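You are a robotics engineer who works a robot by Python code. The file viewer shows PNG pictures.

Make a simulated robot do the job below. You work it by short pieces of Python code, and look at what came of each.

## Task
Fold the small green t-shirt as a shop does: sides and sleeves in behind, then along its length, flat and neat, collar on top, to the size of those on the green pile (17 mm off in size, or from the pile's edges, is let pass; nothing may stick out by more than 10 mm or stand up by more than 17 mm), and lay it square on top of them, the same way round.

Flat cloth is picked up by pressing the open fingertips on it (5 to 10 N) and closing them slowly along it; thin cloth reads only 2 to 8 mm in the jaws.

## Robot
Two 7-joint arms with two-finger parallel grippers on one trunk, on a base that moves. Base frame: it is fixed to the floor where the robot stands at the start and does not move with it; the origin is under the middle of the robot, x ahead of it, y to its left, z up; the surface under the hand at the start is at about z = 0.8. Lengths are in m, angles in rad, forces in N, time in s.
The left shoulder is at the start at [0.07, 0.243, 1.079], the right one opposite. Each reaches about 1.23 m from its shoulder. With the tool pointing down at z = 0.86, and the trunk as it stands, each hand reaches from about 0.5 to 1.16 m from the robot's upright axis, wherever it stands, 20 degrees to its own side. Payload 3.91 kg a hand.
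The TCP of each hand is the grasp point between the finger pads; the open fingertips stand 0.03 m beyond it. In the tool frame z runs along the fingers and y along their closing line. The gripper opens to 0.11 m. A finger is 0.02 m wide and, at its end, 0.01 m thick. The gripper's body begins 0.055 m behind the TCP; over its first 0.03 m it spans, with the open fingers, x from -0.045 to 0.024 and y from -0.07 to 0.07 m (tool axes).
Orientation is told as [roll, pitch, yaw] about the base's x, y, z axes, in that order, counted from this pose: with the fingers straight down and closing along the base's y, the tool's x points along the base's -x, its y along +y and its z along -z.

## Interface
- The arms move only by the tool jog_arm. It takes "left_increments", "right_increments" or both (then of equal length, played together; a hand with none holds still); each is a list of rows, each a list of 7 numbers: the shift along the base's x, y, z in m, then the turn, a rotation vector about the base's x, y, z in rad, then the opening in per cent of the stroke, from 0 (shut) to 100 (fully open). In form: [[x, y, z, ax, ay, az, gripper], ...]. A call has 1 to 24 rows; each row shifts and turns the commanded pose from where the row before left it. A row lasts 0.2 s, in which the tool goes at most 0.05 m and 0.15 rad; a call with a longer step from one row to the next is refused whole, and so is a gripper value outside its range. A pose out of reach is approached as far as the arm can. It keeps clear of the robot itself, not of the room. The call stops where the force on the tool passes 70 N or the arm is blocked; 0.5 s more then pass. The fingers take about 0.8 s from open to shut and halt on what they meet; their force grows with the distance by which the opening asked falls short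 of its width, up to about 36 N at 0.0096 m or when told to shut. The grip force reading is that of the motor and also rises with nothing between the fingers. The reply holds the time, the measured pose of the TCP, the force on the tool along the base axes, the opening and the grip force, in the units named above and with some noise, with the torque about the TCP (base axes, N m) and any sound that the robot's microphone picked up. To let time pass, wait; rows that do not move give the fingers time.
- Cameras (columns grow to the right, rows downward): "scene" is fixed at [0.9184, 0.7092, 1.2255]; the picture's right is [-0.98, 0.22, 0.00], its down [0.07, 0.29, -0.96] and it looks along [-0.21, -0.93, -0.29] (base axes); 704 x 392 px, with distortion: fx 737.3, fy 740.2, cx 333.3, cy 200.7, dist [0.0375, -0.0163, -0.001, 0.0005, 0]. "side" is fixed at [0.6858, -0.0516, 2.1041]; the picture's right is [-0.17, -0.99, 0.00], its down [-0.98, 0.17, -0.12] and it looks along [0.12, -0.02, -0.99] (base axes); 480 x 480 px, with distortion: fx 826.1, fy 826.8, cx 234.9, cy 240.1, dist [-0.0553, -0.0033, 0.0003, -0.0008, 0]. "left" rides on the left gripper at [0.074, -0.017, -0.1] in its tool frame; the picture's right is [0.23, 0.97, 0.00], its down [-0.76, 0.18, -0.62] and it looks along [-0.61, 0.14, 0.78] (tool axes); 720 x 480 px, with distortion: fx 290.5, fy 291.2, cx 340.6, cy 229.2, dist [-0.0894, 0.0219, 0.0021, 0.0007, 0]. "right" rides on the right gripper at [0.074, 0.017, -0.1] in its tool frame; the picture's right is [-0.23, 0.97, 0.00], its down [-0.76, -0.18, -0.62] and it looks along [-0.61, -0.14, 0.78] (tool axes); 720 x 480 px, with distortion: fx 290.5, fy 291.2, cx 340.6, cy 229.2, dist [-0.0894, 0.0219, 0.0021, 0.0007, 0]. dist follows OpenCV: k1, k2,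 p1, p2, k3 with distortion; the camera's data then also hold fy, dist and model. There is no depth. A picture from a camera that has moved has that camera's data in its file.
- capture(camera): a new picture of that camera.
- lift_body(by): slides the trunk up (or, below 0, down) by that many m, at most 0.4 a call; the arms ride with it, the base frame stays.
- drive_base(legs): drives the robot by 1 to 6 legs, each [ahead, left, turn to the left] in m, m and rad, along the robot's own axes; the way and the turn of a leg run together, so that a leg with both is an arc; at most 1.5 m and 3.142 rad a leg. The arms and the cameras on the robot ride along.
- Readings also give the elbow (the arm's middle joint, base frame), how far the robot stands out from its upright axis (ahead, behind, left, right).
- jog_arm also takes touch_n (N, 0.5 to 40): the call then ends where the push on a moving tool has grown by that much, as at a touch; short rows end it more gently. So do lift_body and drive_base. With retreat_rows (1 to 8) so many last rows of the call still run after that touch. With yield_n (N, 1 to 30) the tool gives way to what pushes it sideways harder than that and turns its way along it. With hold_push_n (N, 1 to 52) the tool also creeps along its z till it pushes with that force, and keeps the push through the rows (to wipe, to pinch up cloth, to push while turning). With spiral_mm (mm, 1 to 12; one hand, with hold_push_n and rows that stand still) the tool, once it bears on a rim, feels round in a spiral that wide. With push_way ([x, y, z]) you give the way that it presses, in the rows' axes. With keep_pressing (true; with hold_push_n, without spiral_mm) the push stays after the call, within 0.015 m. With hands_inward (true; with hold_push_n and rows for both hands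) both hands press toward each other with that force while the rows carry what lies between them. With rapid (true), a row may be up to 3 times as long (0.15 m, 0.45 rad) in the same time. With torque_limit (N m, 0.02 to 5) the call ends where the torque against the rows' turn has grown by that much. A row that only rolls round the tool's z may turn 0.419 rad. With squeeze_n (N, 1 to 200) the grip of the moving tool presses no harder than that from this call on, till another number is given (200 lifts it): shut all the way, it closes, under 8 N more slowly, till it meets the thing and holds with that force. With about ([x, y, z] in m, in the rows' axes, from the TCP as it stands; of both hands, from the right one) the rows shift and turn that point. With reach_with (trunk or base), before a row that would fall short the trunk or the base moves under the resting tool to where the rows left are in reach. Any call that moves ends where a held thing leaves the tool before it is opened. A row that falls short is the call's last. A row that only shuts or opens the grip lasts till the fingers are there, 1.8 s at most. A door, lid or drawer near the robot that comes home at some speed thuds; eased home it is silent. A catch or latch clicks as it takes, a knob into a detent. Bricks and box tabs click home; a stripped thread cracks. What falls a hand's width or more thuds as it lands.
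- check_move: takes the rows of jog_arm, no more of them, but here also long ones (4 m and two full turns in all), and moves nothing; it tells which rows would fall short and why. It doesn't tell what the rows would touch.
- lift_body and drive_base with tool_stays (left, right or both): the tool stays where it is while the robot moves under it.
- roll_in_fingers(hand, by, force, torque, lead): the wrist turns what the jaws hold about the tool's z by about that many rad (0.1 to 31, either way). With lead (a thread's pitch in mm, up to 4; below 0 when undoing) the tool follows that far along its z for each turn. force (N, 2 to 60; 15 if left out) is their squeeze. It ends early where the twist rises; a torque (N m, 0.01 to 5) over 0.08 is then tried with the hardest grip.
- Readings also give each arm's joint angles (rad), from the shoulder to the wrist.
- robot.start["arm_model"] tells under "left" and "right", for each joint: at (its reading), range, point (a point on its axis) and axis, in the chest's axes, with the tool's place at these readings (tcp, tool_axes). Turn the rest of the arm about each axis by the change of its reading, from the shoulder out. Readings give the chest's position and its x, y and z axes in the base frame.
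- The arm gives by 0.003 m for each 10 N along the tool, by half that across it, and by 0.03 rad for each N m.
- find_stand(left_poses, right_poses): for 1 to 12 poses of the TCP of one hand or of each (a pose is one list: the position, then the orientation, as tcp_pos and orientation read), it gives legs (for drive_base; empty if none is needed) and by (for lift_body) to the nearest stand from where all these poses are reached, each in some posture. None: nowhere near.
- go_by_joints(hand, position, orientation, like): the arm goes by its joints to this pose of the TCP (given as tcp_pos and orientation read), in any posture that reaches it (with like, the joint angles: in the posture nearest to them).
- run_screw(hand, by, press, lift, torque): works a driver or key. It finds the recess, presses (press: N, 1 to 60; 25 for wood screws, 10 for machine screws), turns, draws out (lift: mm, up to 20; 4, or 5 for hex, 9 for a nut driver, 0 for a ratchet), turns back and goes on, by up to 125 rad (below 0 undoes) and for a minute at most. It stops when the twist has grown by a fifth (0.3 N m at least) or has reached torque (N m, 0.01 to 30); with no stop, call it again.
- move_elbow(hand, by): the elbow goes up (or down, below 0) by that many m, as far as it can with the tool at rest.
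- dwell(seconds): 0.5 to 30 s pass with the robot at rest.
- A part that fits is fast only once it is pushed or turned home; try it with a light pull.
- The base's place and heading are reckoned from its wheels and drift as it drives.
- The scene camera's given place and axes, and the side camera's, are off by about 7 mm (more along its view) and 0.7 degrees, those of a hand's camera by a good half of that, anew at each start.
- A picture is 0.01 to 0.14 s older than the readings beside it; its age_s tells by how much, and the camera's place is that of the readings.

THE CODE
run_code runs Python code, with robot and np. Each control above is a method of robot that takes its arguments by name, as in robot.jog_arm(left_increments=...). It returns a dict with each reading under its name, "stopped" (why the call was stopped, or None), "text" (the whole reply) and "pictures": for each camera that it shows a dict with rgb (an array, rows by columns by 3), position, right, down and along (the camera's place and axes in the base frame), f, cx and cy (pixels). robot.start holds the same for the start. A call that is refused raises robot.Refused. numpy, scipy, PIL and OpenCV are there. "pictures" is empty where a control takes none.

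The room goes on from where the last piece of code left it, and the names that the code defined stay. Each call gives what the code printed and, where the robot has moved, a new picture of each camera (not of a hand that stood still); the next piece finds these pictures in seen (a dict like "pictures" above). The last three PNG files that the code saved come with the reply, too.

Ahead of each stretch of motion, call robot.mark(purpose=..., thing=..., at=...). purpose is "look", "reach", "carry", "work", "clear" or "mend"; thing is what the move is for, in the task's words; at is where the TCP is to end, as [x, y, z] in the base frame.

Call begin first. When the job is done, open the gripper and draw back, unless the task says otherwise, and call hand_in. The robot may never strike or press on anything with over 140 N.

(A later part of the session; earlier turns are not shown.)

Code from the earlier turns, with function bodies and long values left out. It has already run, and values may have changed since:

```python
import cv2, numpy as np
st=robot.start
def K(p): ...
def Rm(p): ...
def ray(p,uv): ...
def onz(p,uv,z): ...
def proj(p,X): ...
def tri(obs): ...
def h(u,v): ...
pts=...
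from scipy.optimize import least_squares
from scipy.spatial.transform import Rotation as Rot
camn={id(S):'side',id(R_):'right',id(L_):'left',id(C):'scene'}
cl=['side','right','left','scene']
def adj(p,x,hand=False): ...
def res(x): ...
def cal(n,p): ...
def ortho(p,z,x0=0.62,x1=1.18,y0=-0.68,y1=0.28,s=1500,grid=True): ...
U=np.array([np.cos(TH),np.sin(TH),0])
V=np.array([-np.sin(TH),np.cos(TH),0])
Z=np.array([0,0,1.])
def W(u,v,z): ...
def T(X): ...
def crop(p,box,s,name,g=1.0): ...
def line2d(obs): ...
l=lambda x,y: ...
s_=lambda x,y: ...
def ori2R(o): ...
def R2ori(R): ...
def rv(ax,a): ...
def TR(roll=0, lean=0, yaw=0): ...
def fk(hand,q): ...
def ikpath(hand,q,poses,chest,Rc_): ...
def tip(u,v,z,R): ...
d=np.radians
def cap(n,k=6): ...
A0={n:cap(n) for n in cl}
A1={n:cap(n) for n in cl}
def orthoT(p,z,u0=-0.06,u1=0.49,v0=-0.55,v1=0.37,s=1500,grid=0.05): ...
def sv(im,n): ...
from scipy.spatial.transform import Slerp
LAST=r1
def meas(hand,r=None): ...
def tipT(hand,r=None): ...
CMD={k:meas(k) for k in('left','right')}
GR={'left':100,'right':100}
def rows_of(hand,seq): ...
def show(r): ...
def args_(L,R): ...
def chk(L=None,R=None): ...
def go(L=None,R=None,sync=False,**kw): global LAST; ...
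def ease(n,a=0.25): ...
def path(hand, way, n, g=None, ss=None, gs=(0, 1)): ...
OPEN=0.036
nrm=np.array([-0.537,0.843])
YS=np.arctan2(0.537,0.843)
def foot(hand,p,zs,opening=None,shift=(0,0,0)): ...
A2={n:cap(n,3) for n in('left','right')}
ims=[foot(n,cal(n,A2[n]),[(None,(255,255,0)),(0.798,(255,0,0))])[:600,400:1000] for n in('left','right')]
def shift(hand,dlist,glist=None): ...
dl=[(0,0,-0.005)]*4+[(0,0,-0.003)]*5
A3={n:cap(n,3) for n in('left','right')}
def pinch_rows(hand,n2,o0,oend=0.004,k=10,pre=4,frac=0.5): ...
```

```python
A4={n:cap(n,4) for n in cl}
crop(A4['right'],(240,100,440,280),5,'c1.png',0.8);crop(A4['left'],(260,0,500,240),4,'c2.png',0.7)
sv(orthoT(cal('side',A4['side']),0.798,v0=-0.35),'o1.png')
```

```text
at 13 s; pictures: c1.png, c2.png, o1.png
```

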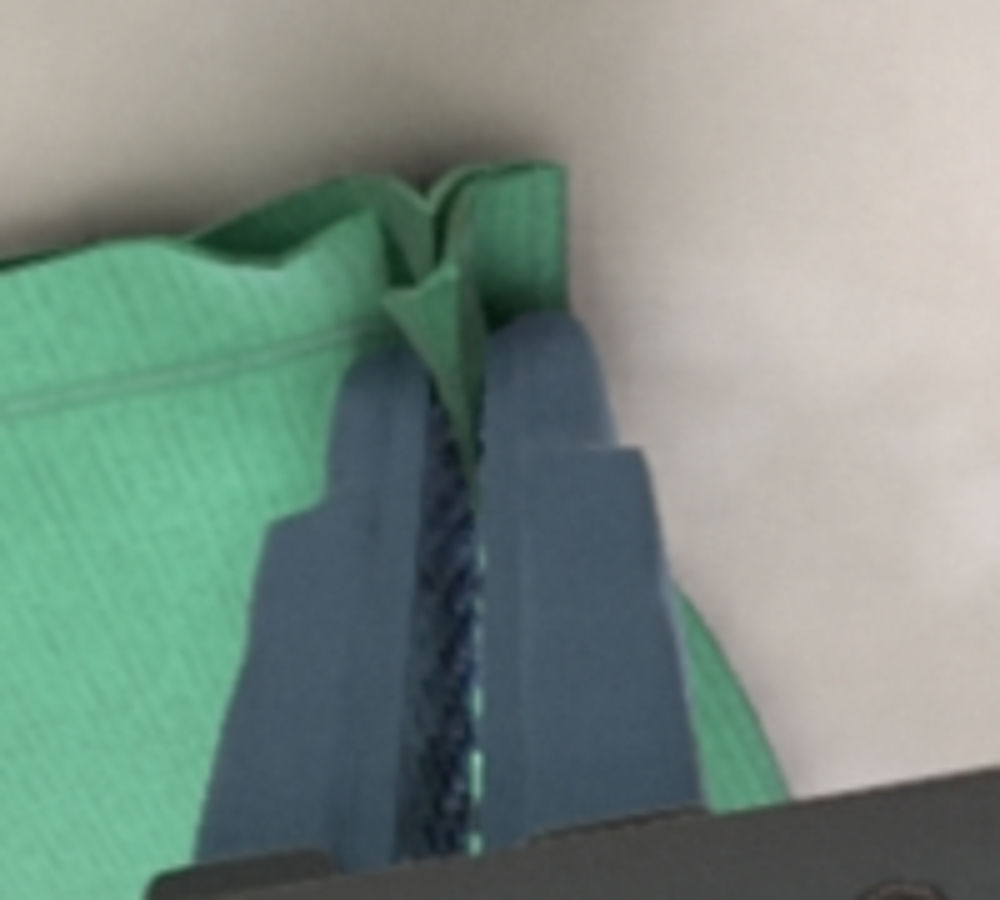

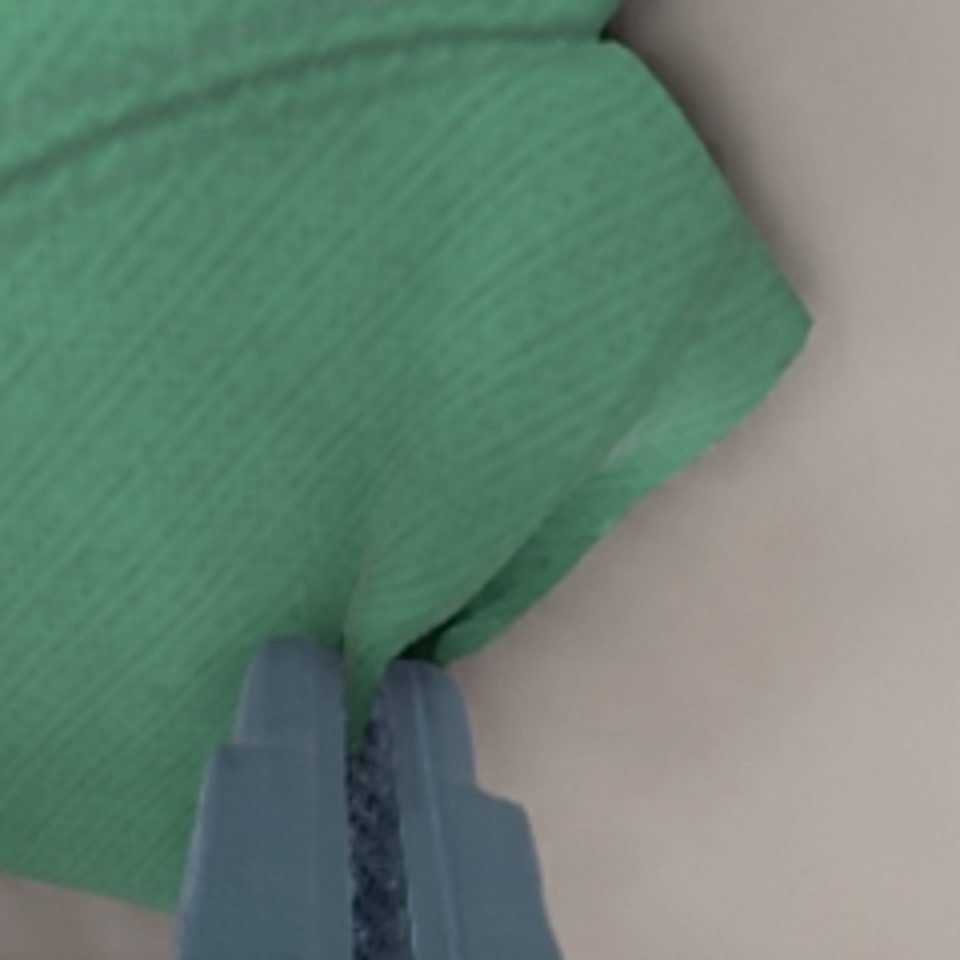

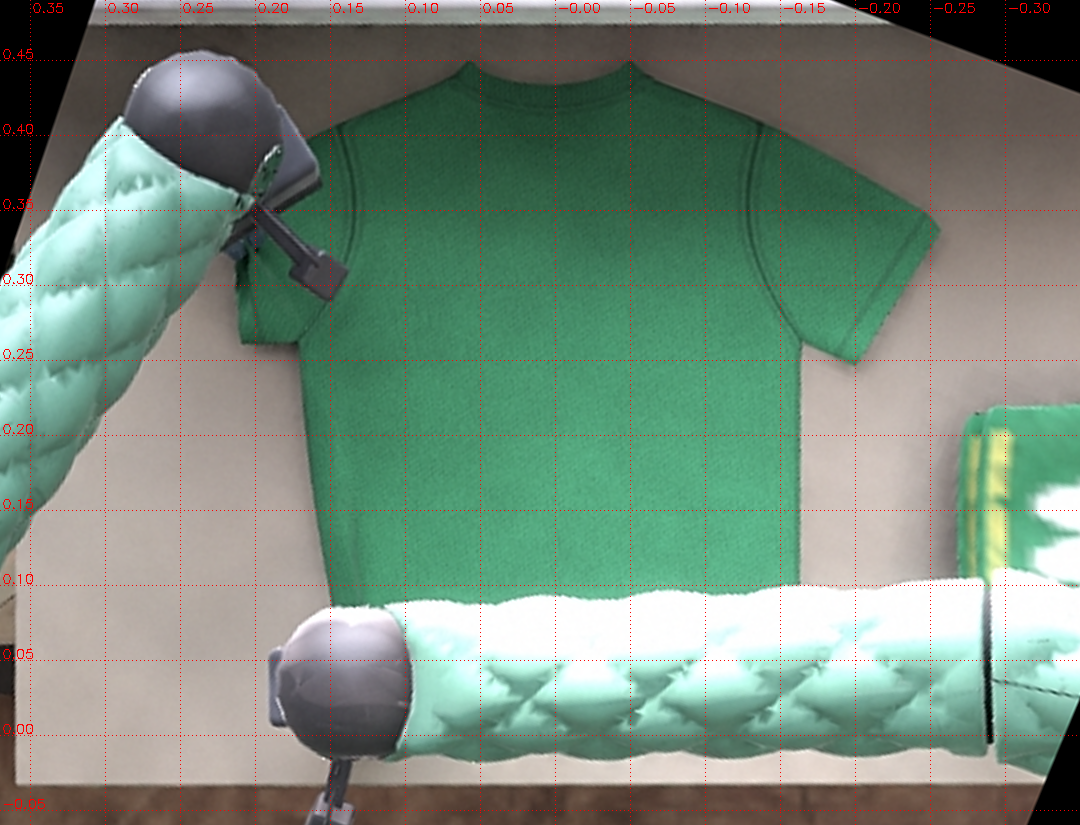

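```python
def mont(items,s=8,w=14,name='m.png',per=6):
    t=[]
    for lab,p,uv in items:
        u,v=uv;M=np.array([[s,0,(w-u)*s],[0,s,(w-v)*s]],float)
        im=cv2.warpAffine(p['rgb'],M,(2*w*s,2*w*s),flags=cv2.INTER_CUBIC)
        cv2.drawMarker(im,(w*s,w*s),(255,0,0),0,10,1);cv2.putText(im,lab,(2,12),0,0.45,(255,255,0),1);t.append(im)
    while len(t)%per:t.append(t[0]*0)
    sv(np.vstack([np.hstack(t[i:i+per]) for i in range(0,len(t),per)]),name)
# observations: (point, camera, set, uv)
OB=[]
for k,o in pts.items():
    if 'pile' in k: continue
    for p,uv in o: OB.append([k,camn[id(p)],'A0',np.array(uv)])
for k,uv in dict(hemL=(375,21),cuffL_lo=(352,202),cuffL_hi=(368,248),pitL=(328,204),cuffR_lo=(91,151),cuffR_hi=(73,194),pitR=(118,164),tabL=(531,41)).items(): OB.append([k,'left','A1',np.array(uv,float)])
for k,uv in dict(cuffR_lo=(514,119),pitR=(536,124),colR=(579,209),colL=(638,201)).items(): OB.append([k,'right','A1',np.array(uv,float)])
OB+=[['colR','side','A0',np.array(s_(857,192))],['colL','side','A0',np.array(s_(610,282))],['tabL','side','A0',h(152,837)]]
OB+=[['hemL','right','A2',np.array((373,106.))],['cuffL_lo','left','A2',np.array((434.5,29.))],['hemL','right','A3',np.array((378,120.))],['cuffL_lo','left','A3',np.array((451.5,33.))]]
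SETS=dict(A0=A0,A1=A1,A2=A2,A3=A3)
mont([(f'{i} {k} {c} {s}',SETS[s][c],uv) for i,(k,c,s,uv) in enumerate(OB)],per=7,s=7)
FO=[('right',(.01,-.055,.03),h(465,379)),('right',(.01,.055,.03),h(886,287)),('right',(-.01,-.055,.03),h(495,436)),('right',(-.01,.055,.03),h(888,358)),
('left',(.01,-.055,.03),h(470,279)),('left',(-.01,-.055,.03),h(470,350)),('left',(.01,.055,.03),h(908,373)),('left',(-.01,.055,.03),h(877,430))]
mont([(f'{c}',A0[c],uv) for c,_,uv in FO],name='m2.png',per=4)
```

```text
at 13 s; pictures: m.png, m2.png
```

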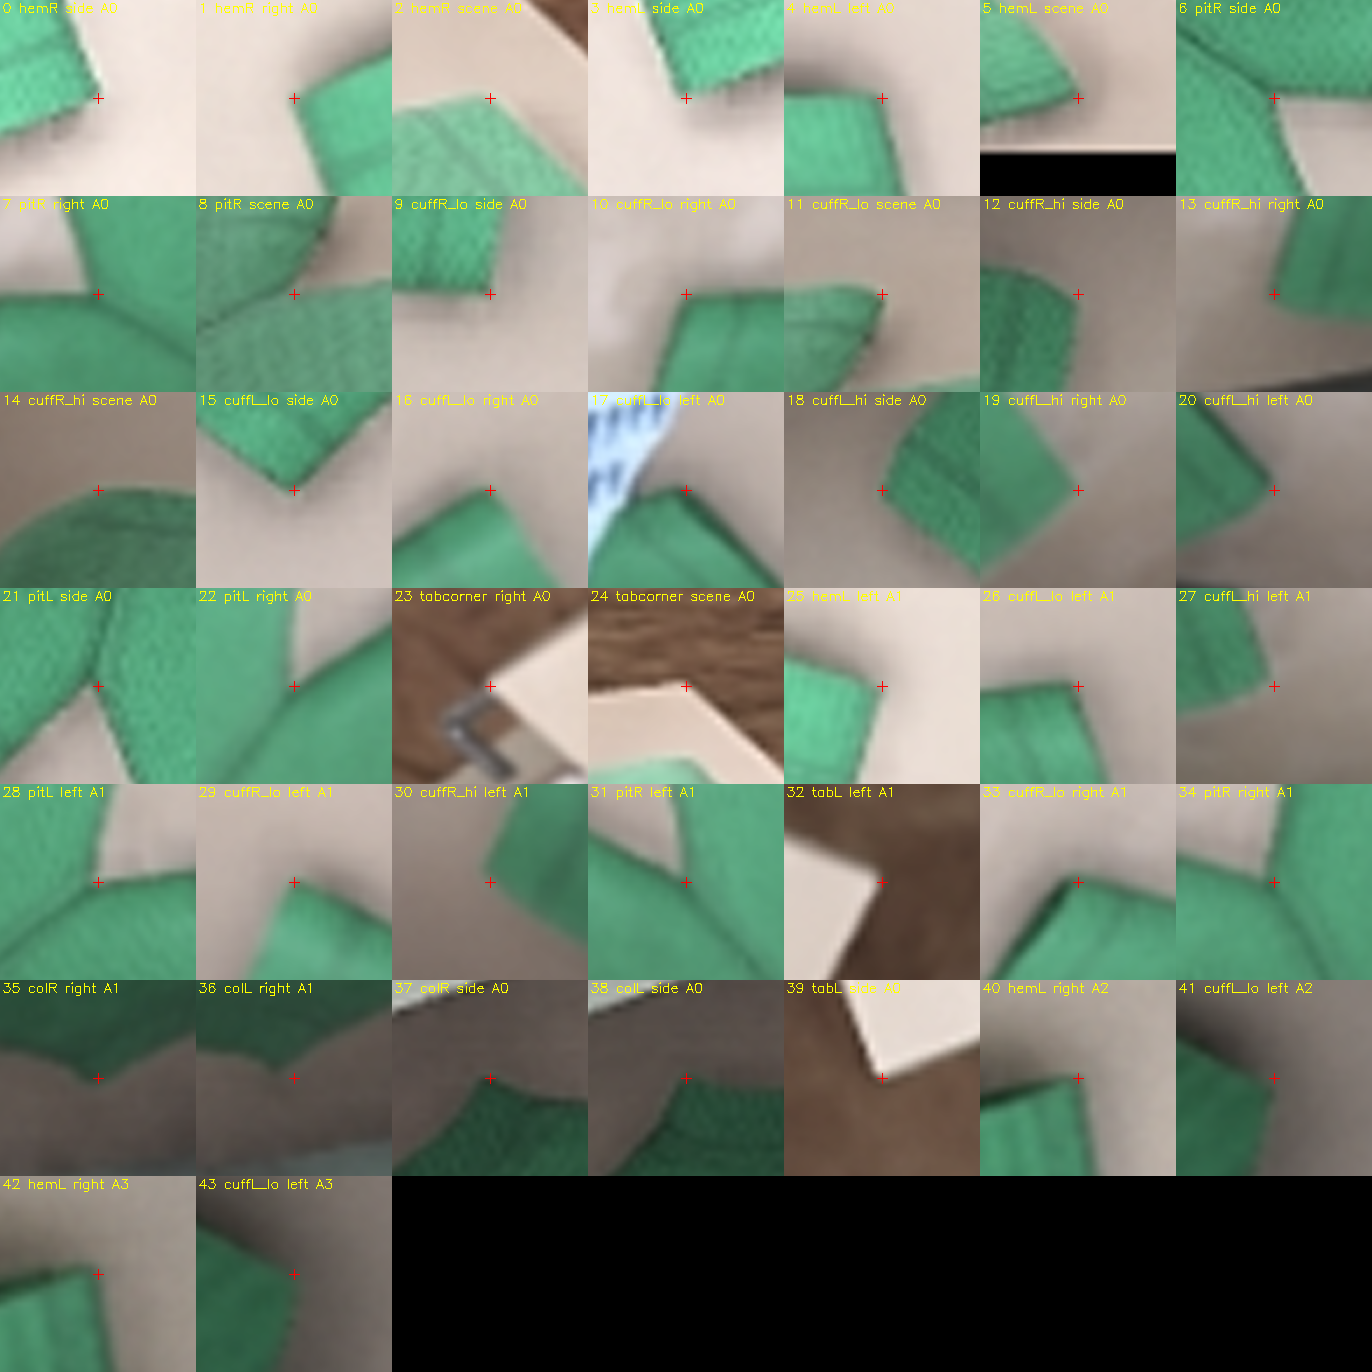

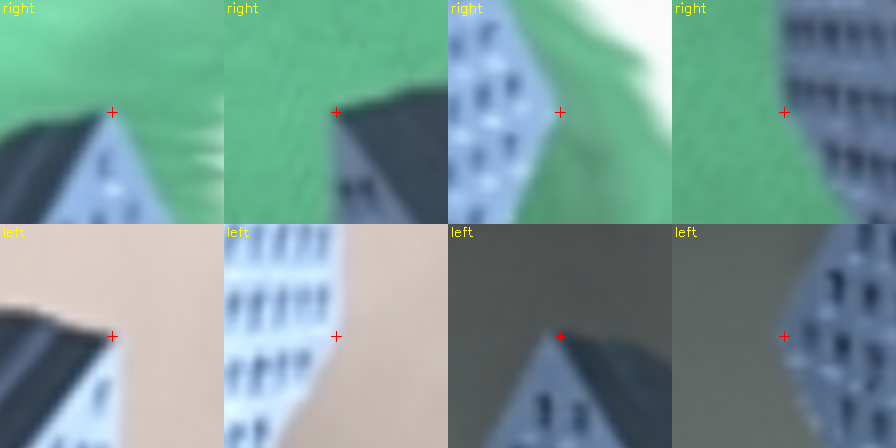

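```python
for i,dv in {25:(-.7,-.5),27:(-.7,-.5),28:(-.5,0),33:(-.5,-.8),34:(-.8,0),35:(-1,.7),36:(-2,-1),40:(-.5,0),42:(-.7,-1),29:(0,-.5),17:(-.5,-.3),5:(-.7,0)}.items(): OB[i][3]=OB[i][3]+np.array(dv)
PN=sorted({o[0] for o in OB})
TP={k:(np.array(st[k+'_tcp_pos']),ori2R(st[k+'_orientation'])) for k in('left','right')}
# world = the frame that the arms reckon now; start-time hand poses get a drift correction
def drift(p,x):
    q=dict(p);Rz=rv(Z,x[2]);c=np.array([0.85,-0.1,0]);q['position']=Rz@(p['position']-c)+c+np.array([x[0],x[1],0])
    for a in('right','down','along'):q[a]=Rz@p[a]
    return q
def getcam(x,c,s):
    p=adj(SETS[s][c],x[6*cl.index(c):6*cl.index(c)+6])
    return drift(p,x[24:27]) if (s=='A0' or c in('side','scene')) else p
def res(x):
    X=dict(zip(PN,x[27:].reshape(-1,3)));r=[]
    for k,c,s,uv in OB: r+=list((proj(getcam(x,c,s),X[k])[0]-uv)/(0.7 if c!='scene' else 1.2))
    for c,t,uv in FO:
        p=adj(A0[c],x[6*cl.index(c):6*cl.index(c)+6]);r+=list((proj(p,TP[c][0]+TP[c][1]@np.array(t))[0]-uv)/1.5)
    for k in PN: r.append((X[k][2]-(0.800 if k.startswith('tab') else 0.8025))/0.001)
    for i,n in enumerate(cl):
        s=0.55 if n in('left','right') else 1
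        r+=list(x[6*i:6*i+3]/(np.array([0.005,0.005,0.009])*s))+list(x[6*i+3:6*i+6]/(0.008*s))
    r+=list(x[24:27]/np.array([.005,.005,.01]))
    return np.array(r)
X0=[np.mean([onz(SETS[s][c],uv,0.802)[0] for k,c,s,uv in OB if k==kk],0) for kk in PN]
s2=least_squares(res,np.r_[np.zeros(27),np.ravel(X0)]);print(s2.cost,s2.x[:24].reshape(4,6),s2.x[24:27])
print(np.round(s2.fun[:2*len(OB)+16].reshape(-1,2).T,1))
for k,X in zip(PN,s2.x[27:].reshape(-1,3)):print(k,T(X))
XC=s2.x[:27].copy()
def cal(n,p,pre=False):
    q=adj(p,XC[6*cl.index(n):6*cl.index(n)+6]); return drift(q,XC[24:27]) if (pre or n in('side','scene')) else q
```

```text
23.025455233952464 [[-0.0029 -0.0007 -0.0015  0.0022  0.0021 -0.0008]
 [ 0.0015  0.0014 -0.0022  0.0045 -0.0009 -0.004 ]
 [-0.0033  0.0033  0.0022 -0.0049 -0.0019 -0.0024]
 [ 0.0023 -0.0016  0.0014  0.0009 -0.0022 -0.0005]] [-0.0017  0.0017  0.003 ]
[[ 1.1  0.9 -1.1 -0.6 -0.7  0.4 -0.6 -0.7  0.1  0.3  0.4  1.5  0.   0.  -1.1 -1.1 -0.5  0.1  0.6 -0.2  0.6 -0.1  0.3 -0.   0.3  0.5 -1.6  0.3 -0.5  0.7  0.1
   0.   0.5 -0.8  0.5  0.2  0.2  0.2  0.2 -0.2 -0.6 -0.7  0.3  0.7 -0.1  0.1  0.2 -0.   0.5 -0.  -0.4 -0.8]
 [-0.1 -0.6  0.2  0.7 -0.2 -0.  -1.2 -0.2 -1.  -0.7  0.   0.5  1.1  1.3  0.1  0.2 -0.7  0.3  1.1  1.1 -0.  -0.3 -0.4  0.2  0.2  0.1 -0.3  0.4 -0.   0.3 -0.7
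   0.  -0.6 -0.2 -0.7  0.4  0.4  0.1  0.2 -1.2  0.5  0.6  0.  -0.4 -0.6 -0.2 -0.1 -0.  -0.5  0.8 -0.5  0.9]]
colL [0.4487 0.0572 0.8022]
colR [ 0.4488 -0.0505  0.8023]
cuffL_hi [0.336  0.2625 0.8025]
cuffL_lo [0.2464 0.2065 0.8028]
cuffR_hi [ 0.3383 -0.2558  0.8025]
cuffR_lo [ 0.2474 -0.2004  0.8033]
hemL [-0.0005  0.1686  0.8016]
hemR [ 0.0006 -0.1636  0.8024]
pitL [0.26   0.1699 0.8024]
pitR [ 0.263  -0.1638  0.802 ]
tabL [-0.0326  0.3597  0.7999]
tabcorner [-0.0287 -0.7338  0.8   ]
at 13 s; pictures: none, as the robot has not moved
```

```python
def side_arc(hand,sg,vmid,yaw0,n,th_end=180,tilt=45,zend=0.817,kz=0.95,th0=0,start=None,du=0):
    t0=start if start is not None else tipT(hand); rho=abs(t0[1]-vmid)-0.002;out=[]
    rd=np.cos(yaw0)*U+np.sin(yaw0)*V
    for s in ease(n):
        th=d(th0+(th_end-th0)*s);f=th/np.pi
        v=vmid+sg*(rho*np.cos(th)+0.002*(1-f));z=0.803+(zend-0.803)*f+kz*rho*np.sin(th)*(1-0.5*(zend-0.803)/rho*f)
        R=rv(U,sg*th)@rv(rd,-sg*(th-d(tilt)*f))@TR(0,0,yaw0)
        out.append((W(t0[0]+du*f,v,z)-0.03*R[:,2],R,0))
    return out
sL,sR=tipT('left'),tipT('right');VM=0.094
L=side_arc('left',1,VM,YS,20,tilt=42,start=sL);Rr=side_arc('right',1,VM,0,20,start=sR)
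chk(L,Rr)
for a,b in zip(L[::2]+L[-1:],Rr[::2]+Rr[-1:]):print(T(a[0]+0.03*a[1][:,2]),np.degrees(R2ori(a[1])).round(),T(b[0]+0.03*b[1][:,2]))
for hand,PP in(('left',L),('right',Rr)):
    o=ikpath(hand,LAST[hand+'_joint angles'],[(p,R) for p,R,g in PP],np.array(LAST['chest position']),np.array(LAST['chest axes']).T)
    for x in o[4::5]:print(hand,np.round(x[0],2),round(x[1],4),np.round(x[2],2),round(x[3],2))
```

```text
left_increments 20 max step 0.0236 0.109
right_increments 20 max step 0.0077 0.05
every row is in reach
[0.3285 0.2108 0.808 ] [ 0. -1. 43.] [0.0275 0.1269 0.8045]
[0.3285 0.2076 0.8295] [ 1. -7. 43.] [0.0275 0.1259 0.8108]
[0.3285 0.1925 0.8636] [  3. -17.  39.] [0.0275 0.1217 0.8207]
[0.3285 0.1604 0.8957] [  8. -26.  31.] [0.0275 0.1129 0.8298]
[0.3285 0.1179 0.9133] [ 16. -32.  18.] [0.0275 0.1013 0.835 ]
[0.3285 0.0719 0.9142] [ 26. -32.   4.] [0.0275 0.0887 0.836 ]
[0.3285 0.0294 0.8988] [ 34. -26.  -9.] [0.0275 0.0771 0.8331]
[ 0.3285 -0.0026  0.8701] [ 39. -17. -17.] [0.0275 0.0683 0.8273]
[ 0.3285 -0.0176  0.84  ] [ 41.  -7. -21.] [0.0275 0.0641 0.8214]
[ 0.3285 -0.0208  0.8213] [ 42.  -1. -22.] [0.0275 0.0631 0.8178]
[ 0.3285 -0.0209  0.817 ] [ 42.  -0. -22.] [0.0275 0.0631 0.817 ]
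left [ 1.73  0.69 -1.84  1.44  1.41 -1.39  1.26] 0.0 [-0.12  0.45  1.14] 0.62
left [ 1.84  0.57 -1.94  1.6   1.11 -1.4   1.2 ] 0.0 [-0.09  0.39  1.19] 0.61
left [ 1.83  0.36 -2.03  1.52  1.13 -1.45  0.83] 0.0 [-0.05  0.29  1.19] 0.54
left [ 1.77  0.24 -2.09  1.37  1.22 -1.54  0.59] 0.0001 [-0.03  0.23  1.17] 0.46
right [ 1.74  0.14 -1.83  1.73 -1.44  1.17 -1.58] 0.0 [-0.01 -0.39  1.16] 0.54
right [ 1.69  0.3  -1.78  1.85 -1.5   0.98 -1.6 ] 0.0 [-0.02 -0.48  1.13] 0.66
right [ 1.59  0.45 -1.74  1.94 -1.56  0.77 -1.66] 0.0 [-0.04 -0.55  1.08] 0.57
right [ 1.51  0.5  -1.71  1.96 -1.58  0.65 -1.72] 0.0 [-0.05 -0.58  1.05] 0.55
at 13 s; pictures: scene, side
```

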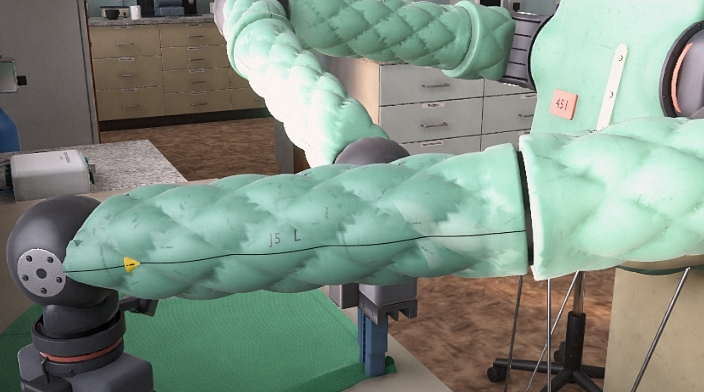

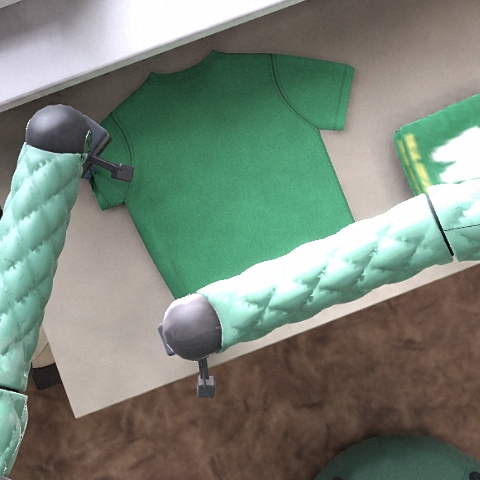

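```python
robot.mark(purpose='work',thing='fold the left side and sleeve in behind',at=list(L[-1][0]))
r=go(L[:15],Rr[:15])
```

```text
left tip [ 0.329  -0.003   0.8668] ori [0.672, -0.295, -0.305] F [-1.8, -0.8, -0.1] open 0.0036 grip 26.1 q [1.829, 0.382, -2.016, 1.555, 1.112, -1.461, 0.84]
right tip [0.0276 0.0683 0.8238] ori [0.64, 0.007, 0.192] F [0.6, 0.7, 0.2] open 0.004 grip 21.3 q [1.595, 0.44, -1.737, 1.955, -1.576, 0.778, -1.632]
stopped: None t 17.4 base [0.1177, -0.3656, 0.199]
["left joints allow a turn about the tool's z of: [3.84, -2.618]", "right joints allow a turn about the tool's z of: [6.283, -1.222]"]
at 17 s; pictures: scene, right, left, side
```

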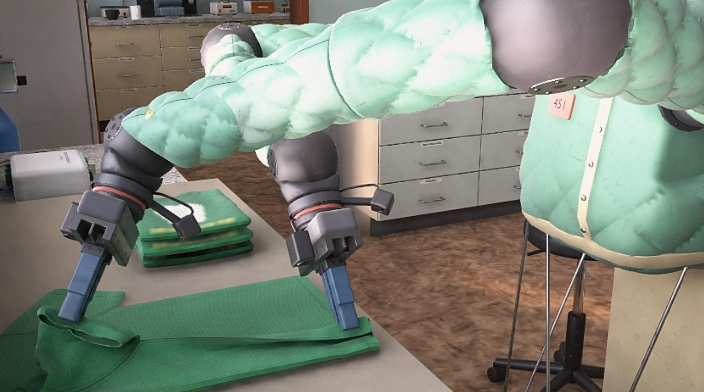

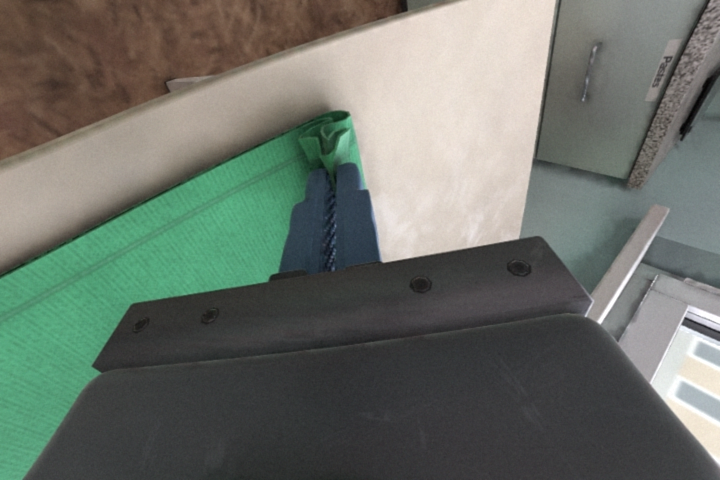

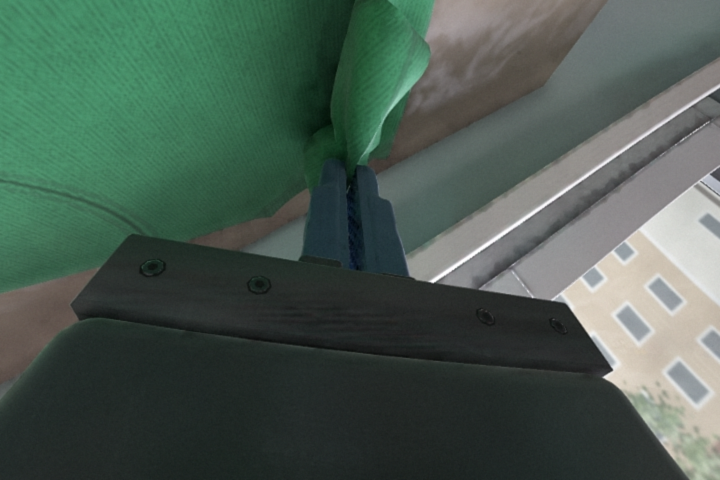

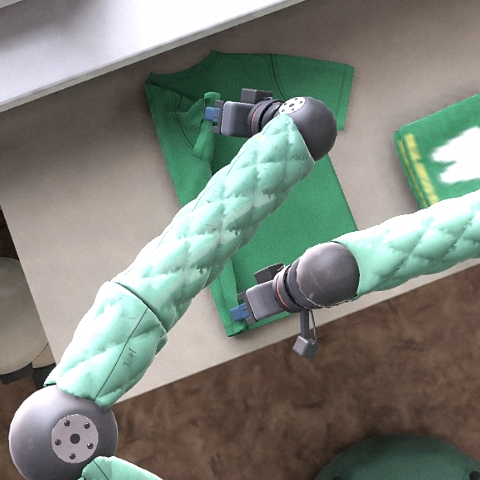

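```python
def look(z=0.804,k=4,**kw):
    A={n:cap(n,k) for n in cl};a=dict(u0=-0.05,u1=0.48,v0=-0.3,v1=0.25,s=1800);a.update(kw)
    im=orthoT(cal('side',A['side']),z,**a);sv((255*(im/255.)**0.8).astype('u1'),'o1.png');return A
A5=look();crop(A5['scene'],(0,240,440,392),4,'c1.png',0.8)
```

```text
at 17 s; pictures: o1.png, c1.png
```

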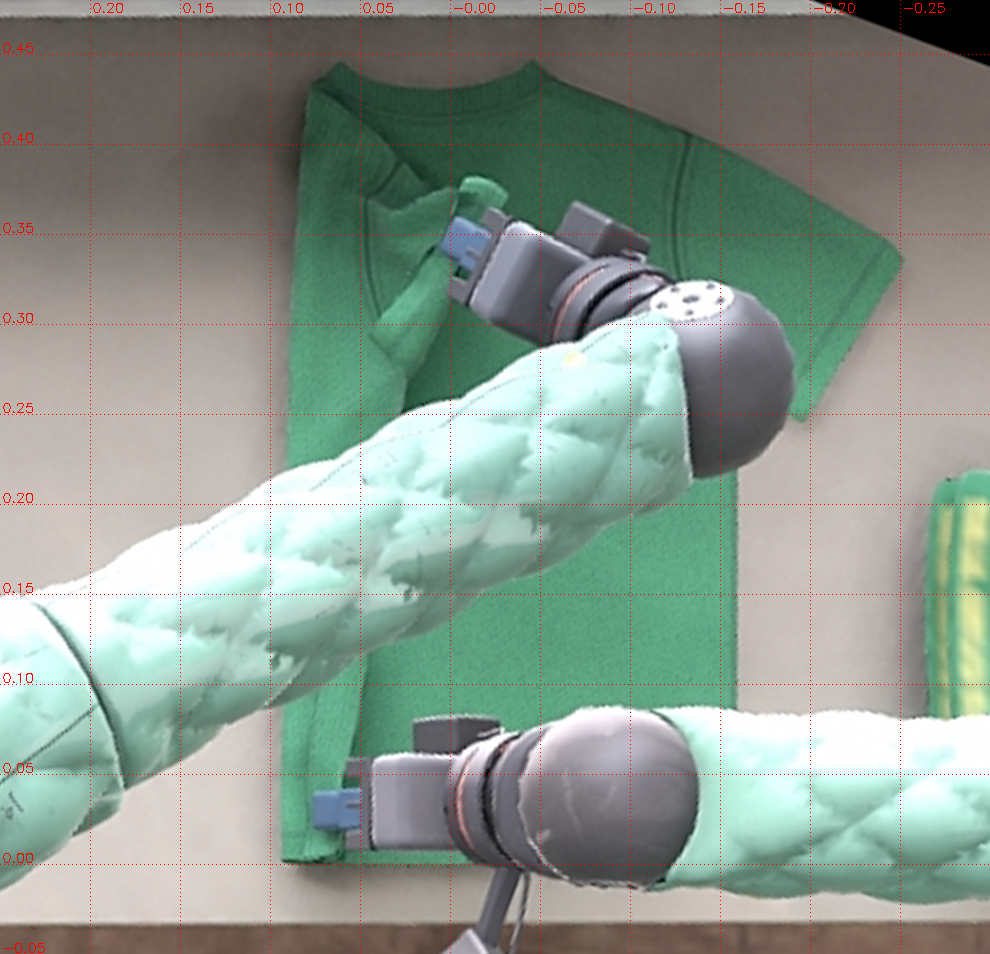

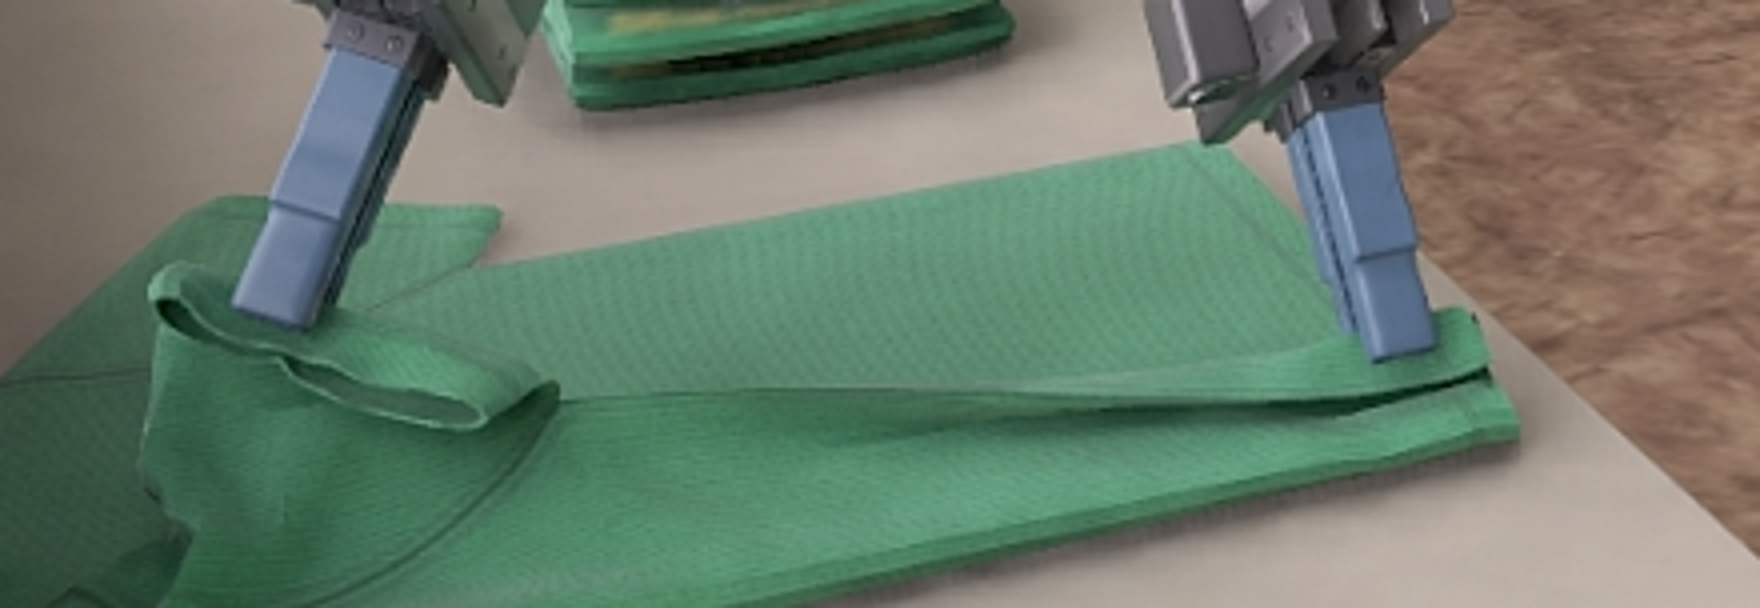

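```python
RLe=L[-1][1];RRe=Rr[-1][1]
L2=path('left',[((0.329,-0.022,0.84),L[16][1]),((0.329,-0.031,0.816),RLe)],6)
R2=path('right',[((0.0275,0.061,0.816),RRe)],6)
r=go(L2,R2)
A6={n:cap(n,3) for n in cl}
def release(hand,n2,dist,R1,o=0.02,n=8,zl=0.8135):
    p0,Rp=CMD[hand];t0=T(p0+0.03*Rp[:,2]);sl=Slerp([0,1],Rot.from_matrix([Rp,R1]));out=[]
    for i in range(n):
        f=max(0,(i-1)/(n-2));R=sl(f).as_matrix();oo=0.004+(o-0.004)*min(1,(i+1)/2);s=abs(R[2,1])
        out.append((W(t0[0]+n2[0]*dist*f,t0[1]+n2[1]*dist*f,zl+(oo/2)*s-0.004*f)-0.03*R[:,2],R,oo/0.0011))
    return out
nm=np.array([-0.537,-0.843]);rd=np.cos(-YS)*U+np.sin(-YS)*V
L3=release('left',nm,0.055,rv(rd,d(25))@TR(0,0,-YS));R3_=release('right',(0,-1),0.055,TR(d(25)))
robot.mark(purpose='clear',thing='left side and sleeve of the t-shirt',at=list(L3[-1][0]))
r=go(L3,R3_)
A7=look();crop(A7['scene'],(0,240,440,392),4,'c1.png',0.8);crop(A6['scene'],(0,240,440,392),4,'c2.png',0.8)
```

```text
left tip [ 0.3294 -0.0309  0.813 ] ori [0.735, -0.003, -0.382] F [-2.5, -0.6, 0.2] open 0.0036 grip 25.7 q [1.775, 0.246, -2.068, 1.403, 1.206, -1.557, 0.609]
right tip [0.0275 0.0612 0.8128] ori [0.782, 0.004, 0.194] F [0.6, 0.6, 0.5] open 0.004 grip 22.2 q [1.518, 0.497, -1.714, 1.977, -1.607, 0.656, -1.686]
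stopped: None t 19.6 base [0.1177, -0.3656, 0.199]
["left joints allow a turn about the tool's z of: [3.491, -2.793]", "right joints allow a turn about the tool's z of: [4.712, -1.222]"]
left tip [ 0.2998 -0.0767  0.8114] ori [0.44, -0.003, -0.382] F [-0.9, -0.6, 0.9] open 0.0195 grip 0.0 q [1.735, 0.284, -1.937, 1.414, 1.386, -1.499, 0.559]
right tip [0.0273 0.0064 0.811 ] ori [0.442, 0.004, 0.192] F [0.2, 1.1, 2.1] open 0.0198 grip 0.0 q [1.658, 0.476, -1.792, 1.986, -1.55, 0.932, -1.642]
stopped: None t 21.7 base [0.1177, -0.3656, 0.199]
["left joints allow a turn about the tool's z of: [3.491, -2.443]", "right joints allow a turn about the tool's z of: [4.712, -1.222]"]
at 22 s; pictures: scene, right, left, side, o1.png, c1.png, c2.png
```

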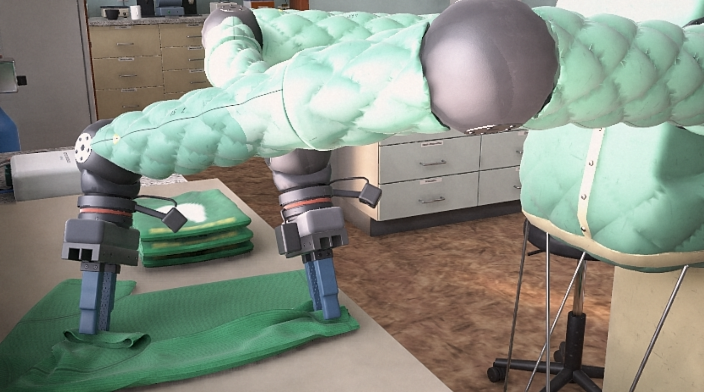

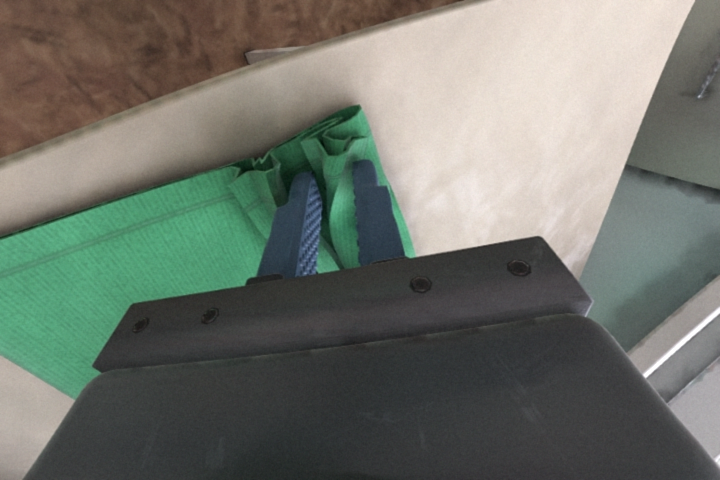

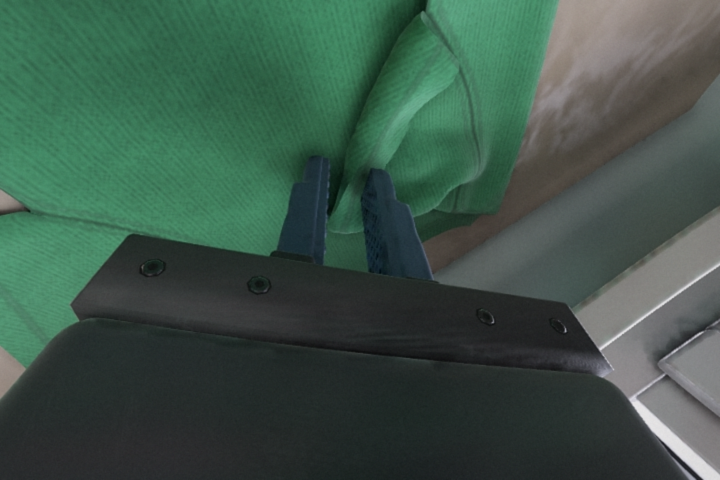

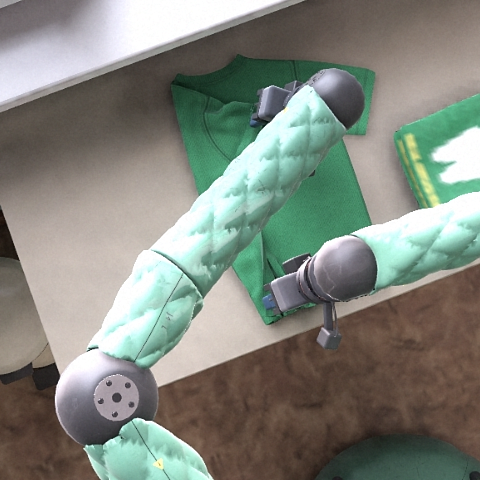

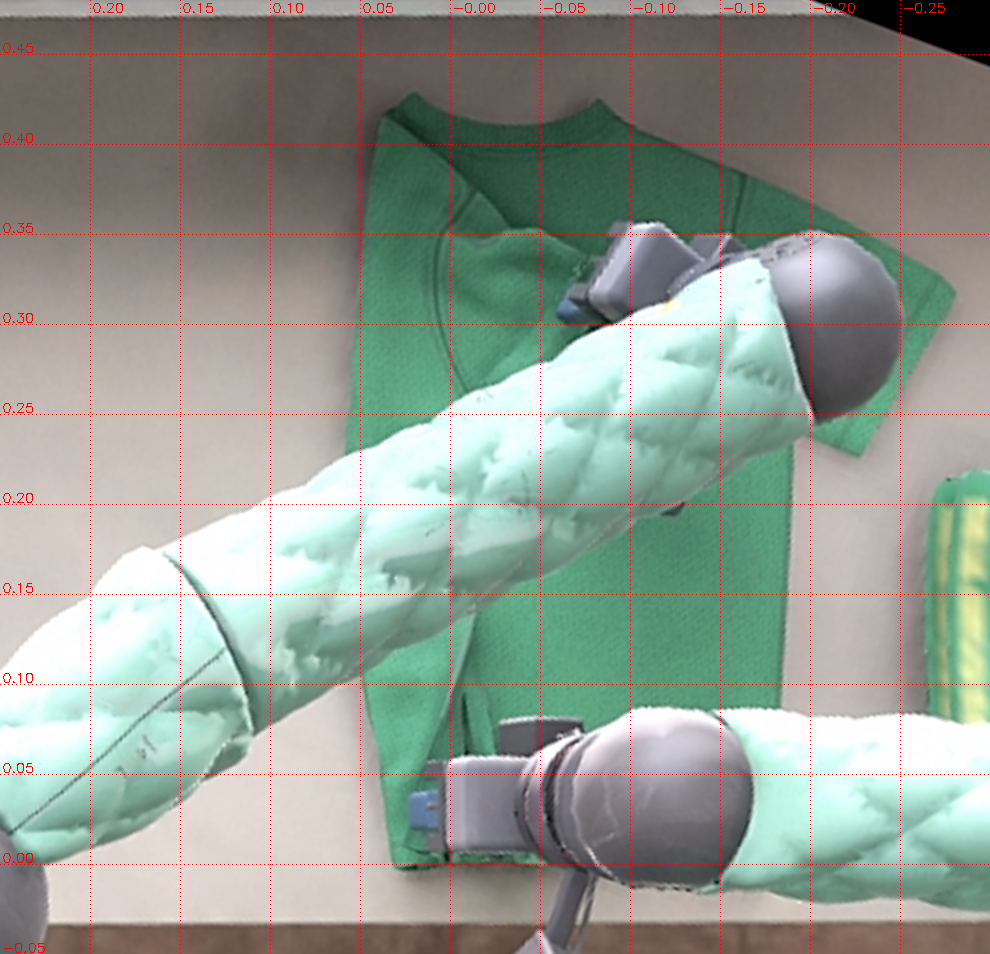

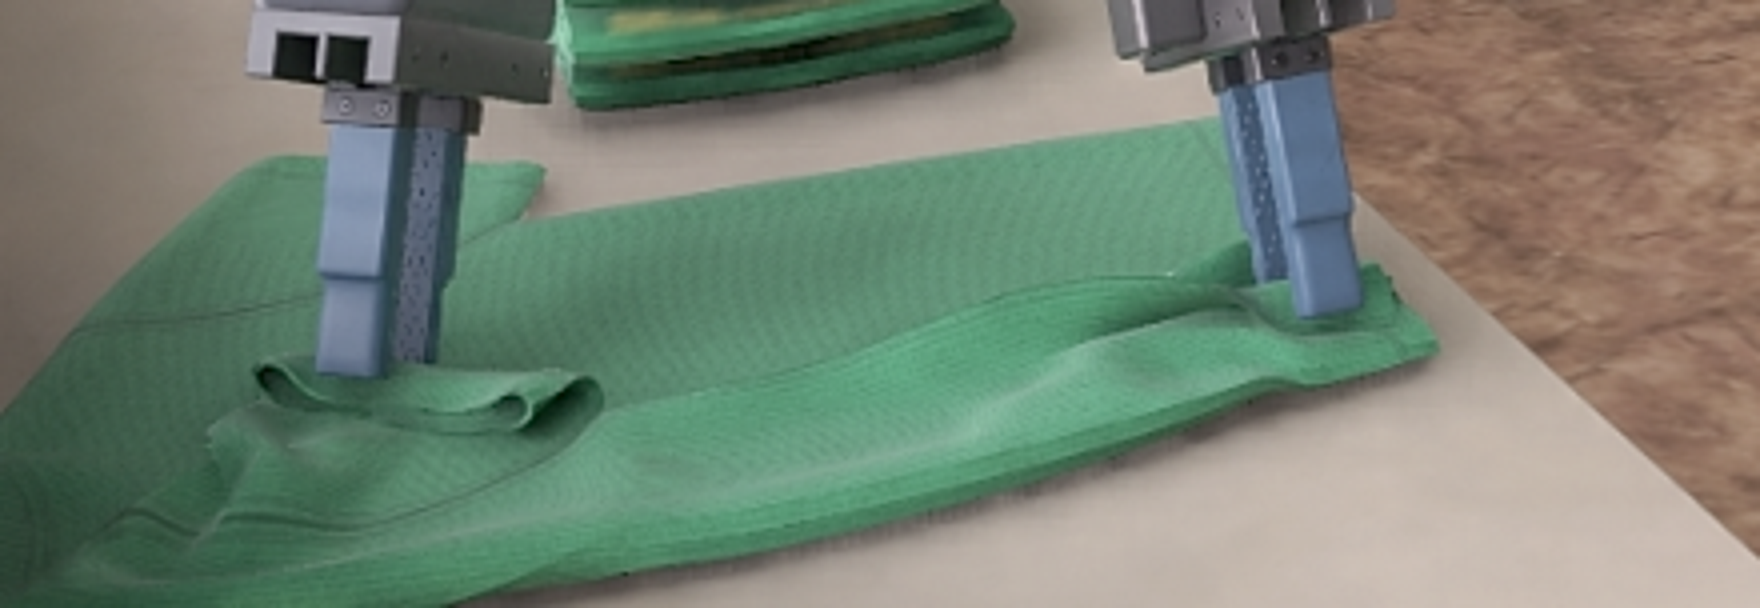

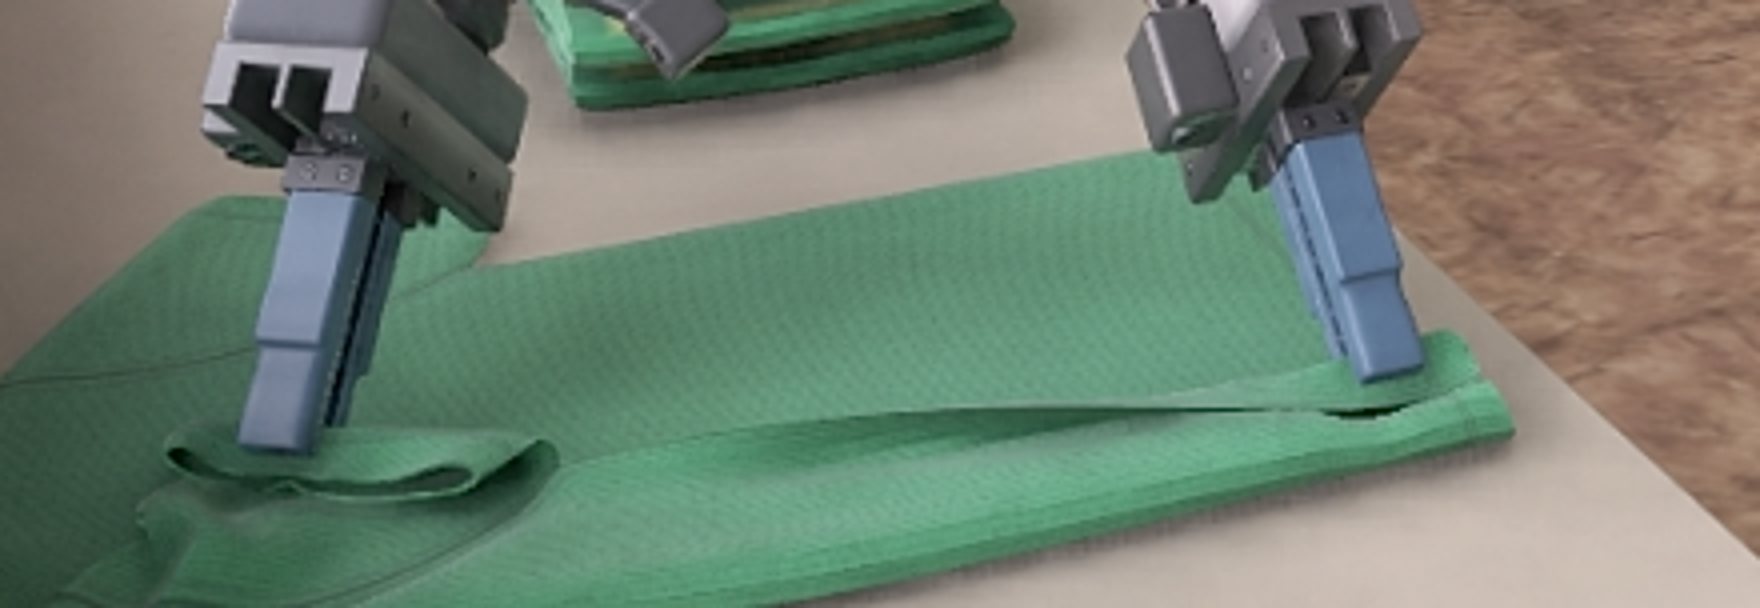

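```python
sv(orthoT(cal('right',A7['right']),0.804,-0.05,0.2,-0.25,0.1,3000,0.025),'o1.png')
sv((255*(orthoT(cal('left',A7['left']),0.804,0.15,0.47,-0.3,0.1,2800,0.025)/255.)**.7).astype('u1'),'o2.png')
sv(orthoT(cal('scene',A7['scene']),0.804,-0.05,0.45,-0.3,0.12,2000,0.05),'o3.png')
print(T(CMD['left'][0]+.03*CMD['left'][1][:,2]),T(CMD['right'][0]+.03*CMD['right'][1][:,2]))
```

```text
[ 0.2995 -0.0774  0.8137] [0.0275 0.006  0.8137]
at 22 s; pictures: o1.png, o2.png, o3.png
```

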